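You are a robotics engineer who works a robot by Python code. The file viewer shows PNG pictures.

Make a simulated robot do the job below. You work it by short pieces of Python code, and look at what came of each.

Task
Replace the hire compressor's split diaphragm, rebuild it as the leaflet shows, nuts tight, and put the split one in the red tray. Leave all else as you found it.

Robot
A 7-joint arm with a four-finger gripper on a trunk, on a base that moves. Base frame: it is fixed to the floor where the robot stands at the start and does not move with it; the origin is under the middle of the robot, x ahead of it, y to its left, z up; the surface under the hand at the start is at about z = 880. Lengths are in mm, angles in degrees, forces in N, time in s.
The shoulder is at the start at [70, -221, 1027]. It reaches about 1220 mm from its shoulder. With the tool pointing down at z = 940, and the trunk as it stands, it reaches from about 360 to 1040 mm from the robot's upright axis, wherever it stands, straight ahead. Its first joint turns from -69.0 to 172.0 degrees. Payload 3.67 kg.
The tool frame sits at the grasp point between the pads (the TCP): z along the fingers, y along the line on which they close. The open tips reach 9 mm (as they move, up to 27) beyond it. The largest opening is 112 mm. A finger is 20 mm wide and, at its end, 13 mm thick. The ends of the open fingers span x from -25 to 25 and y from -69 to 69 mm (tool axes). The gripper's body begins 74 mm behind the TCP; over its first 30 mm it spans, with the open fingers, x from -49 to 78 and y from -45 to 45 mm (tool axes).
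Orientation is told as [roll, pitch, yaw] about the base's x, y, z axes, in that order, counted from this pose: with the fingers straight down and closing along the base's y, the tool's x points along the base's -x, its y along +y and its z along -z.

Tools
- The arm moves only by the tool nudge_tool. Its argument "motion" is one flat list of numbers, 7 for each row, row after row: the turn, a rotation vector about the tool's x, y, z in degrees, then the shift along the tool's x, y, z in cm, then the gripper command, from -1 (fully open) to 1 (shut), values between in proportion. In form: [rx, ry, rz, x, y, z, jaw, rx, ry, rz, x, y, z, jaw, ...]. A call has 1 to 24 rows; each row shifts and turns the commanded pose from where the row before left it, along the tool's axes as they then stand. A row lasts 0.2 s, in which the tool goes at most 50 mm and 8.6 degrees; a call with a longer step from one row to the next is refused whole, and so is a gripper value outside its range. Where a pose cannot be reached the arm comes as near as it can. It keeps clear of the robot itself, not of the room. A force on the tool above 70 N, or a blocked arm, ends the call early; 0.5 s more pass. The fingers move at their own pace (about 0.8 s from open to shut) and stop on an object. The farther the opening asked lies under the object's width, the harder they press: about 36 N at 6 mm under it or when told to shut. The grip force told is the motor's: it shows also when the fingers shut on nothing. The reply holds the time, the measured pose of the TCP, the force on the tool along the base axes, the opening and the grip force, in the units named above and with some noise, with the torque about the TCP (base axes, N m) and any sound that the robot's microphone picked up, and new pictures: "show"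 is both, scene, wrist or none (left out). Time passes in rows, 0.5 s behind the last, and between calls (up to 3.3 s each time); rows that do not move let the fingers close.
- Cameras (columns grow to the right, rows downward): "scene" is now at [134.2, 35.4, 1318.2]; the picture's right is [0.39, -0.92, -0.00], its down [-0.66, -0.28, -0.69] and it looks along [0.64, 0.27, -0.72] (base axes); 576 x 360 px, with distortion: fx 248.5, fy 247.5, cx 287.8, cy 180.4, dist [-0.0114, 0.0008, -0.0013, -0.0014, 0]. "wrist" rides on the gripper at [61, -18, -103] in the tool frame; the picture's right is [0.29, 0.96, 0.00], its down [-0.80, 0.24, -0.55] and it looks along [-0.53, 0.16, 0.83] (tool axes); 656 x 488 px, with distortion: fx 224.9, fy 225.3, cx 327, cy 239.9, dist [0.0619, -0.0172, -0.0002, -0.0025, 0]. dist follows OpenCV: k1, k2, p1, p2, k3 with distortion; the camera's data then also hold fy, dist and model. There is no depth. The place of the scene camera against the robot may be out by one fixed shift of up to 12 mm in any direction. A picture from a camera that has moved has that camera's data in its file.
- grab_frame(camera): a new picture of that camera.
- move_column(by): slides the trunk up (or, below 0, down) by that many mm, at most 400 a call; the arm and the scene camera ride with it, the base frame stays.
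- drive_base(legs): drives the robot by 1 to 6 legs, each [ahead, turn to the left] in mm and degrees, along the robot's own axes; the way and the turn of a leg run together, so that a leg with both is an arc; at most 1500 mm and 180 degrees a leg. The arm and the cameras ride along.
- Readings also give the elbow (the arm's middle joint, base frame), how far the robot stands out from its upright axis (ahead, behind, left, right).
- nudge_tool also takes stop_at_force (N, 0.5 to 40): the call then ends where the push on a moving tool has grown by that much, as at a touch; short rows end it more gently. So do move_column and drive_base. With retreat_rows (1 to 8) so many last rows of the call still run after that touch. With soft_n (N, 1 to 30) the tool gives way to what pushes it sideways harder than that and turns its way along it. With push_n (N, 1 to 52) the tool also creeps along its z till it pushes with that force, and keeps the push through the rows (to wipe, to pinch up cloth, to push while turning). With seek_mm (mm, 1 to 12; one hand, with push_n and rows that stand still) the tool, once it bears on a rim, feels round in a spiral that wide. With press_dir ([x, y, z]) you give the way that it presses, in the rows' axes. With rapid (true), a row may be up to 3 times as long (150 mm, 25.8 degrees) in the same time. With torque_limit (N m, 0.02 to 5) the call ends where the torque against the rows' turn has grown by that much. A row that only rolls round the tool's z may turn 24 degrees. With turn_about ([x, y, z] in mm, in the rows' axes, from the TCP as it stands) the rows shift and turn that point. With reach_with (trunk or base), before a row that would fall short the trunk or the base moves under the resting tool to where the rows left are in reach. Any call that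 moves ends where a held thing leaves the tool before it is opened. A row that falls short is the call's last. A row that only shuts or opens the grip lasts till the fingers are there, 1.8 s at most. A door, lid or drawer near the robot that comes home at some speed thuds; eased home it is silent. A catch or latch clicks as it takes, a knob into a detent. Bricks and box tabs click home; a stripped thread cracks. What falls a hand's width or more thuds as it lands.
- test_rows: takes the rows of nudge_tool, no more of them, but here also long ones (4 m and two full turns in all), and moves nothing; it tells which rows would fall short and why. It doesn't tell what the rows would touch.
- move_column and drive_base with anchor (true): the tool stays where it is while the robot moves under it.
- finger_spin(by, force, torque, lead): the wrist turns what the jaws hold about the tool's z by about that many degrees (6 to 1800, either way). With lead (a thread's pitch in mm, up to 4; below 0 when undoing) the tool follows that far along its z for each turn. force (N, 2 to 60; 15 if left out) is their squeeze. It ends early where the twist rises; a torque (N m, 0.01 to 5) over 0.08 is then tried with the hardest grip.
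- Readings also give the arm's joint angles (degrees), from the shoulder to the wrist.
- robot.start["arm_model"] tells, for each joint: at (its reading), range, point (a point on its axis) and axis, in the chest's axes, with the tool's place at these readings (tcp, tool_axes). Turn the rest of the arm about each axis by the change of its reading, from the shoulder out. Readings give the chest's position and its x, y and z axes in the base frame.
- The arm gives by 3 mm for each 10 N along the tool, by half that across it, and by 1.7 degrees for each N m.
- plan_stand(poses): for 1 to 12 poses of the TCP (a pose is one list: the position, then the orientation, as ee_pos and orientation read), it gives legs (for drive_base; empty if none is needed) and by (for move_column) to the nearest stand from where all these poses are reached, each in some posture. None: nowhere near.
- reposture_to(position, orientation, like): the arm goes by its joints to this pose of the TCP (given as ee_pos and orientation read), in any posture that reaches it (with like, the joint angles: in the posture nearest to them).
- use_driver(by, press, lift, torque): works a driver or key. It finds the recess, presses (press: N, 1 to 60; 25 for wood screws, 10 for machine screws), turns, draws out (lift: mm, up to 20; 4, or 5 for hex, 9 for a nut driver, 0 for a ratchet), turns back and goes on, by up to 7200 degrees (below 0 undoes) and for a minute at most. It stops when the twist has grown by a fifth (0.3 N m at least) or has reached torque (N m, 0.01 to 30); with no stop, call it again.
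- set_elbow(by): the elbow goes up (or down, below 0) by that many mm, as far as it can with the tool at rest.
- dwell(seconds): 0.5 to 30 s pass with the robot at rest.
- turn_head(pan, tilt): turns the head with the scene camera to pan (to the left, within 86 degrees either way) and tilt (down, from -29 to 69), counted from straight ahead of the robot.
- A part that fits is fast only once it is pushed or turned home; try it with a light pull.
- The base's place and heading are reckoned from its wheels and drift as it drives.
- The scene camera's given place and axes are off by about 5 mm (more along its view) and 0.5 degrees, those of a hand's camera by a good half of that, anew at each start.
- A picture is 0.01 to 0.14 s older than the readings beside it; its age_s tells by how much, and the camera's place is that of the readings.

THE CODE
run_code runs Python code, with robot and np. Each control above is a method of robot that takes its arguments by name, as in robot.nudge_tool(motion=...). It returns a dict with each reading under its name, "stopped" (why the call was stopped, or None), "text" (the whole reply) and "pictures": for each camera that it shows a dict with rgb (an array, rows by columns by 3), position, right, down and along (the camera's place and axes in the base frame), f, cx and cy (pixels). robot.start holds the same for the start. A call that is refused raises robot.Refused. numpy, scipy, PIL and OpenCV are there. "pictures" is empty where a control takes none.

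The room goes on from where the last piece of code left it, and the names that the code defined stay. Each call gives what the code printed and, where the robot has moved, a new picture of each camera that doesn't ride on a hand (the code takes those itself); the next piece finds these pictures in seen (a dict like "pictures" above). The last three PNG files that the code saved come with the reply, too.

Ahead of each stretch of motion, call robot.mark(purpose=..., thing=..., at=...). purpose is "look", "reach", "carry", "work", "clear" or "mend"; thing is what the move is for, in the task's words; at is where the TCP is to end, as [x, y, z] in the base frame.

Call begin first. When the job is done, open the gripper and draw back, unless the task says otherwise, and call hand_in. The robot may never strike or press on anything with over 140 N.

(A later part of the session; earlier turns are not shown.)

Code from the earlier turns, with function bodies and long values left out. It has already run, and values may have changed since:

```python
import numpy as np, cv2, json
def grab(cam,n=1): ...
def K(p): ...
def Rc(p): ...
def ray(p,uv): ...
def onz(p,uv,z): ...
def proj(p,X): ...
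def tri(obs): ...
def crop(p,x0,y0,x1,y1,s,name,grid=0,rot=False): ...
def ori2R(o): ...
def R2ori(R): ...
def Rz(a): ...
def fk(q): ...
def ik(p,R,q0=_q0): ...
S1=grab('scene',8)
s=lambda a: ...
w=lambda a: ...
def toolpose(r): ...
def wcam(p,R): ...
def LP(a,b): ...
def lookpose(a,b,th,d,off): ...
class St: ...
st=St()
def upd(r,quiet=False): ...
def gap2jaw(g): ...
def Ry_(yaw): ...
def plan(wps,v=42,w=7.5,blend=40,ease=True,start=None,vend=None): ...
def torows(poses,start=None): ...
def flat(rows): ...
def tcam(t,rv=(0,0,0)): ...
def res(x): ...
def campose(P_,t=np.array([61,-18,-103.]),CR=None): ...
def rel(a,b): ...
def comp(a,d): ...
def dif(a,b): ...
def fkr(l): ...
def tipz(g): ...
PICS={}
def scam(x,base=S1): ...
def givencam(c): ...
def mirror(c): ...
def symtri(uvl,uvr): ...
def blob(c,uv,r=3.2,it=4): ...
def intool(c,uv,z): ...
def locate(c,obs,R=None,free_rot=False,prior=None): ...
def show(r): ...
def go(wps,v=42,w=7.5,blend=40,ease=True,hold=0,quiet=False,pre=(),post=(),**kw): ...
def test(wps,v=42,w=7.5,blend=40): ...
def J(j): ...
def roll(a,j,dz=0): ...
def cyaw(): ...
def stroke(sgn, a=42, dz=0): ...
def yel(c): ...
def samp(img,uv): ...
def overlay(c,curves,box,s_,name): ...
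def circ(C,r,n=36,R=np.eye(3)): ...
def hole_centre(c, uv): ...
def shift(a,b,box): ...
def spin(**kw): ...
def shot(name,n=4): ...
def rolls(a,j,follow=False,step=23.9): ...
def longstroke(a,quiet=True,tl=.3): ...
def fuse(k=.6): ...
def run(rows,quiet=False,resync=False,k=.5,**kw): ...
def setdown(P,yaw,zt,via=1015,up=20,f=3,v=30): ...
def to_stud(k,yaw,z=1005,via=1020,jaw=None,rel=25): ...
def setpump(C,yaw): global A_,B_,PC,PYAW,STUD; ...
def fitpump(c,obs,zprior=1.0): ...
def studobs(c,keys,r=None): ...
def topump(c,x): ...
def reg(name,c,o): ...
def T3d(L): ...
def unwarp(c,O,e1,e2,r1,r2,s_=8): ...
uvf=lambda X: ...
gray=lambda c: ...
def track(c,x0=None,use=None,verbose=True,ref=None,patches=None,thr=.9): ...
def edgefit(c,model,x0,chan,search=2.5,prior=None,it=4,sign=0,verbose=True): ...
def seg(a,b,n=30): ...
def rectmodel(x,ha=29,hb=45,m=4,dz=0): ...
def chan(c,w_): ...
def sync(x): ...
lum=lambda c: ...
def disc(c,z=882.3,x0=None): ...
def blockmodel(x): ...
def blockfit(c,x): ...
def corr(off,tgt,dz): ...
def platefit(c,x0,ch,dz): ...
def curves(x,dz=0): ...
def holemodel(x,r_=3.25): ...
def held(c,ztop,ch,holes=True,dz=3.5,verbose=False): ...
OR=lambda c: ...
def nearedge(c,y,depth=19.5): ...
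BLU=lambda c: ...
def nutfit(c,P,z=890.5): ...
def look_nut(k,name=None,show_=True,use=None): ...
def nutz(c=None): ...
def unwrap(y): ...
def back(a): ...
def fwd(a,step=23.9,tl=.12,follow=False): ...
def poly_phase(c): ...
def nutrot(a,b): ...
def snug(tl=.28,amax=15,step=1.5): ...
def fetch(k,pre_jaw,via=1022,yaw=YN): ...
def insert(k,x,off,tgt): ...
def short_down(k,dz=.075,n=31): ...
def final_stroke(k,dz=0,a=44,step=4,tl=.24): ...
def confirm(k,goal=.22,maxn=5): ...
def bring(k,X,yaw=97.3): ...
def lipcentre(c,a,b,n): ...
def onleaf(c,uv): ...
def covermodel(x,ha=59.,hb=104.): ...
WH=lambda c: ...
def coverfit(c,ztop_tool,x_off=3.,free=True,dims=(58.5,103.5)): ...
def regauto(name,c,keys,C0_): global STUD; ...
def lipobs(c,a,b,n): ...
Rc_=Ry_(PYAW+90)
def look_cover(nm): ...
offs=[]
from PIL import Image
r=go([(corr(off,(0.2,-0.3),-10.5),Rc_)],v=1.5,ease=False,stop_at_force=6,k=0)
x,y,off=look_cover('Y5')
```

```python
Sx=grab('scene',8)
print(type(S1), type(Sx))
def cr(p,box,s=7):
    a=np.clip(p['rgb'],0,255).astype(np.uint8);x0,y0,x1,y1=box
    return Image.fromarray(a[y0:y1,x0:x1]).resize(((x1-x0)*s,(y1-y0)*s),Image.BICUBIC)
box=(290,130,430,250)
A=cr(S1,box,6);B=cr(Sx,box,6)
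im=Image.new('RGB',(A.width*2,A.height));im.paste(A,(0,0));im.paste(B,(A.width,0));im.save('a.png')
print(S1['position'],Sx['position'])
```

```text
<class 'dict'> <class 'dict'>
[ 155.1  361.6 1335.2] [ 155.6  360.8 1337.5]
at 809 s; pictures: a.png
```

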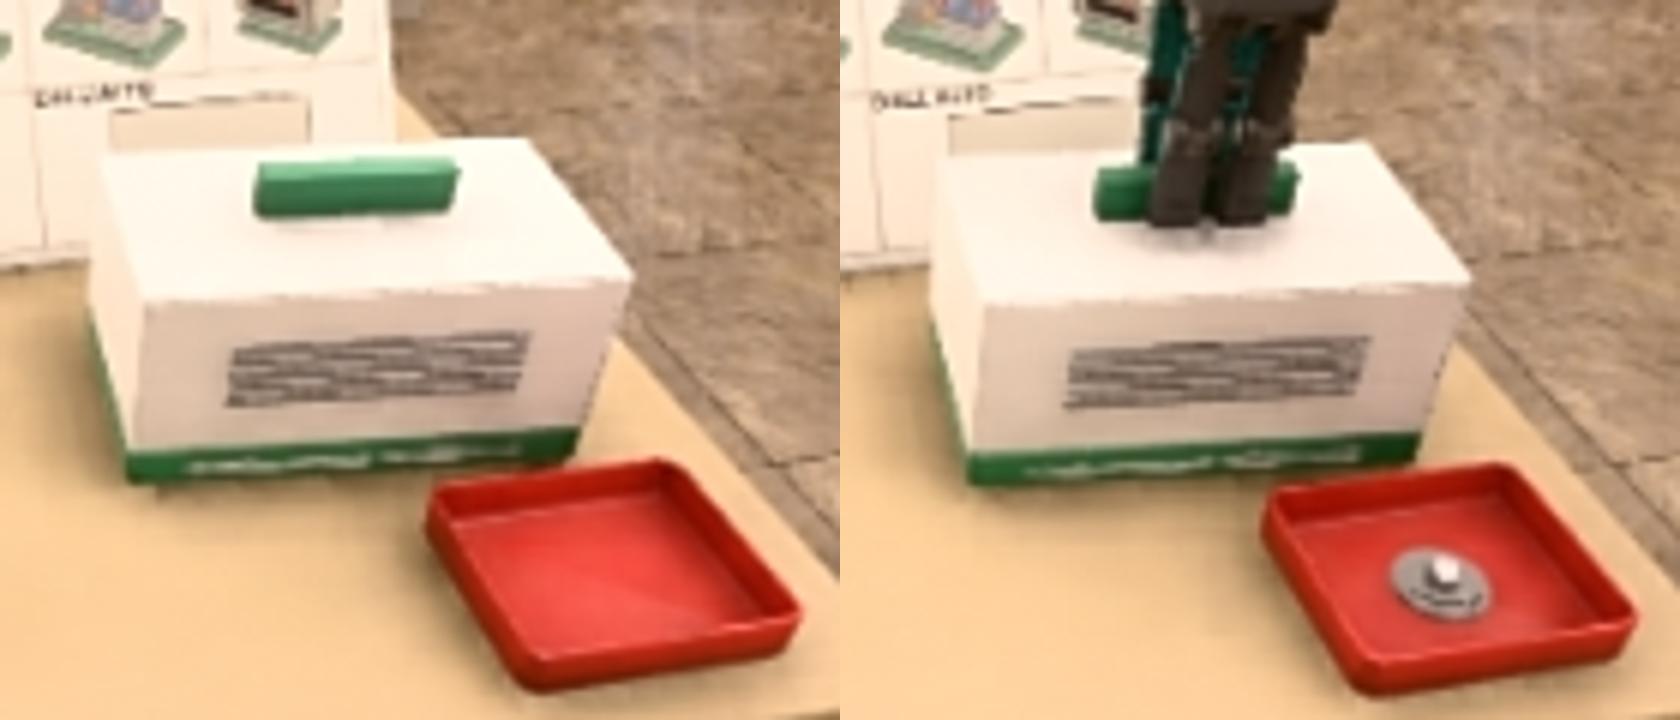

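```python
robot.mark(purpose='clear',thing='cover',at=[620,215,1120])
j=gap2jaw(38)
p0=st.cp.copy()
r=go([(p0+[0,0,45],Rc_,j),(np.array([620,215,1120.]),Rc_,-1)],pre=[J(j)]*3,v=30,k=0)
print(r['stopped'], r['text'][-400:])
c=shot('Z1');Sx=grab('scene',8)
box=(290,130,430,250)
A=cr(S1,box,6);B=cr(Sx,box,6)
im=Image.new('RGB',(A.width*2,A.height));im.paste(A,(0,0));im.paste(B,(A.width,0));im.save('a.png')
Image.fromarray(np.clip(c['rgb'],0,255).astype(np.uint8)).resize((1312,976),Image.LANCZOS).save('b.png')
A=cr(S1,(0,60,480,330),3);B=cr(Sx,(0,60,480,330),3)
im=Image.new('RGB',(A.width,A.height*2));im.paste(A,(0,0));im.paste(B,(0,A.height));im.save('c.png')
```

```text
t 811.4 pos [619.2, 216.4, 1119.1] ori [0.1, -0.2, 97.3] read-cmd [-0.8  1.4 -0.9] F [-0.9, 0.2, -0.3] T [-0.02, -0.02, -0.02] gap 112.2 gf 0.1
None , -58.5, -106.0, -20.7]
elbow: [482.9, -219.7, 1188.7]
joints allow a turn about the tool's z of: [190.0, -150.0]
trunk travel left (down, up): [-478.0, 362.0]
robot x, y, heading: [16.5, 334.0, 27.4]
stands out: [566.0, 280.0, 300.0, 801.0]
chest position: [10.6, 333.9, 1029.7]
chest axes: [[0.8861, 0.4634, -0.0001], [-0.4634, 0.8861, 0.0006], [0.0004, -0.0005, 1.0]]
head pan, tilt: [-25.0, 35.9]
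at 811 s; pictures: scene, a.png, b.png, c.png
```

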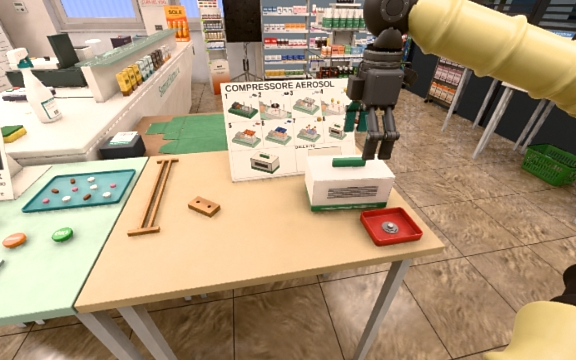

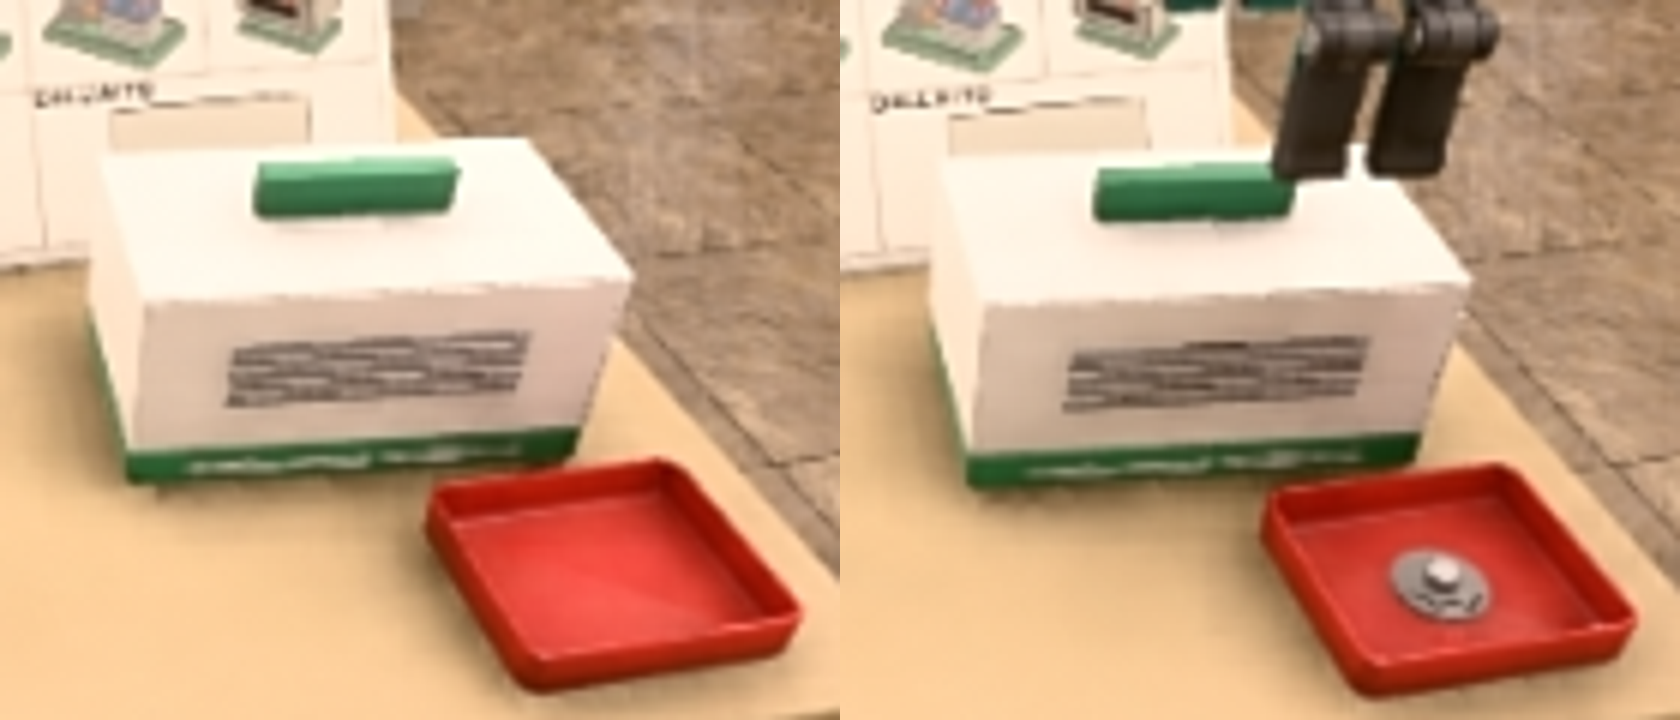

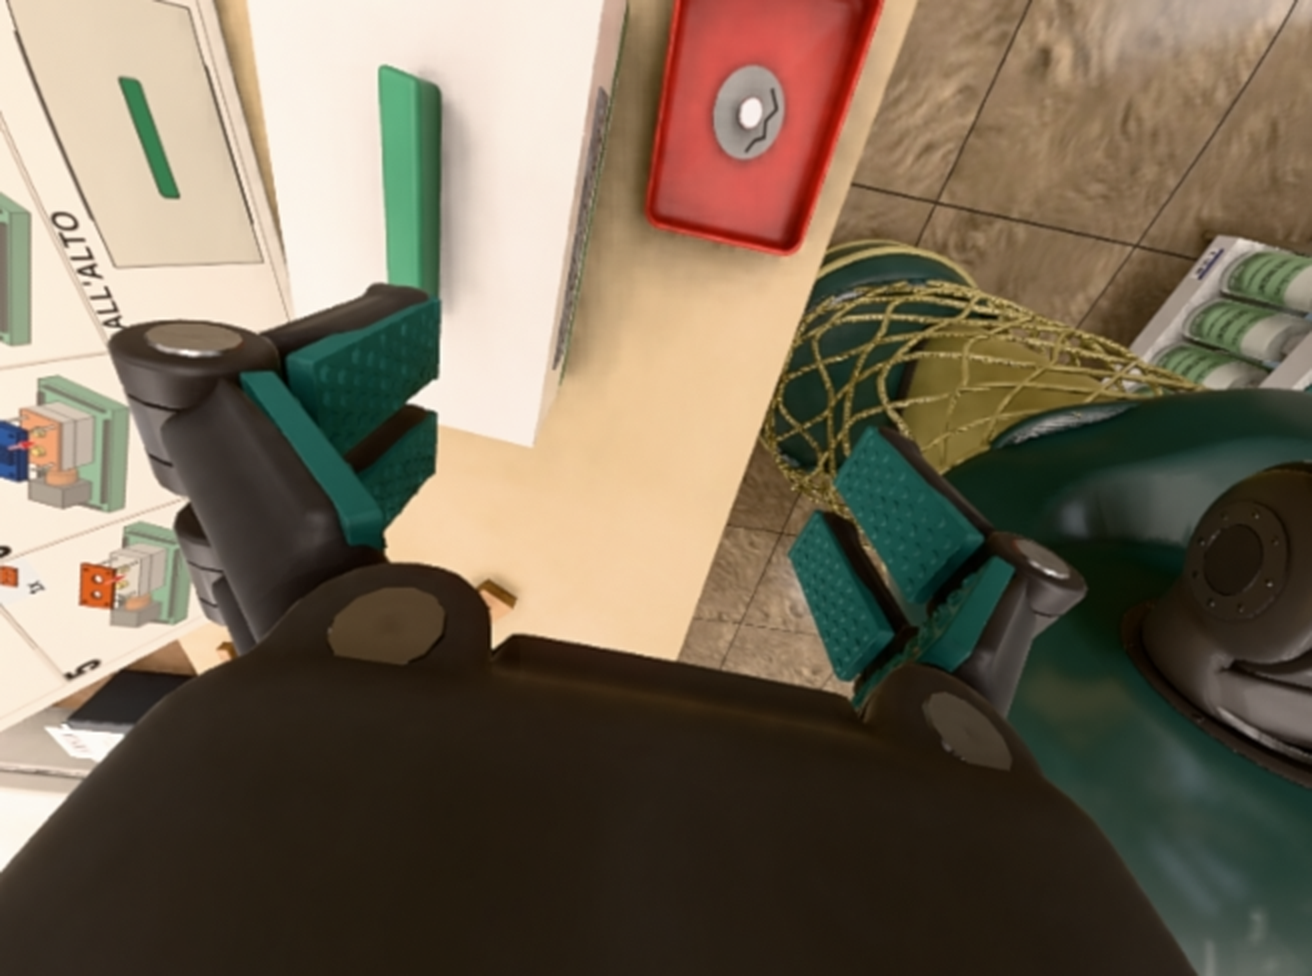

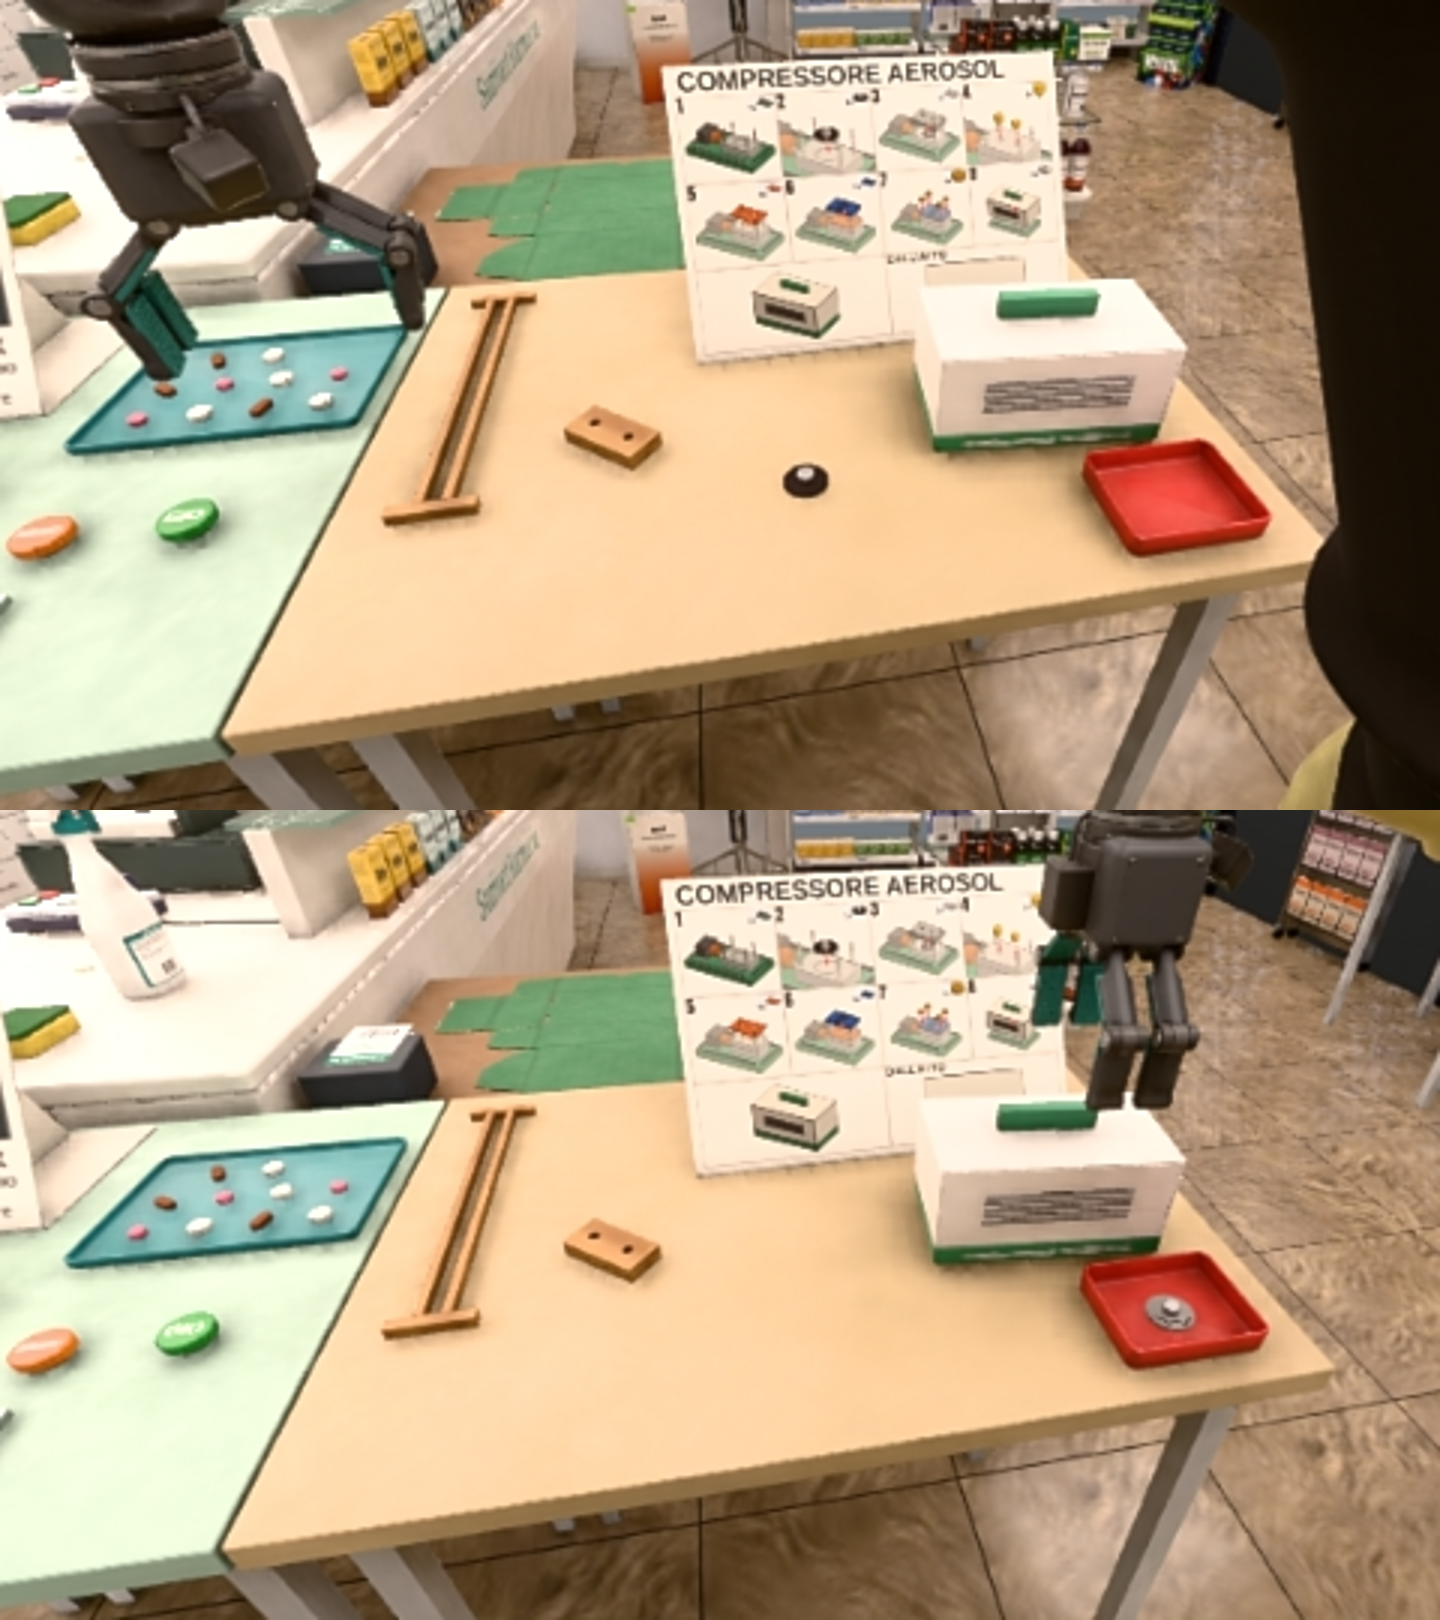

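Request:
hand_in()

```text
Handed in.
```

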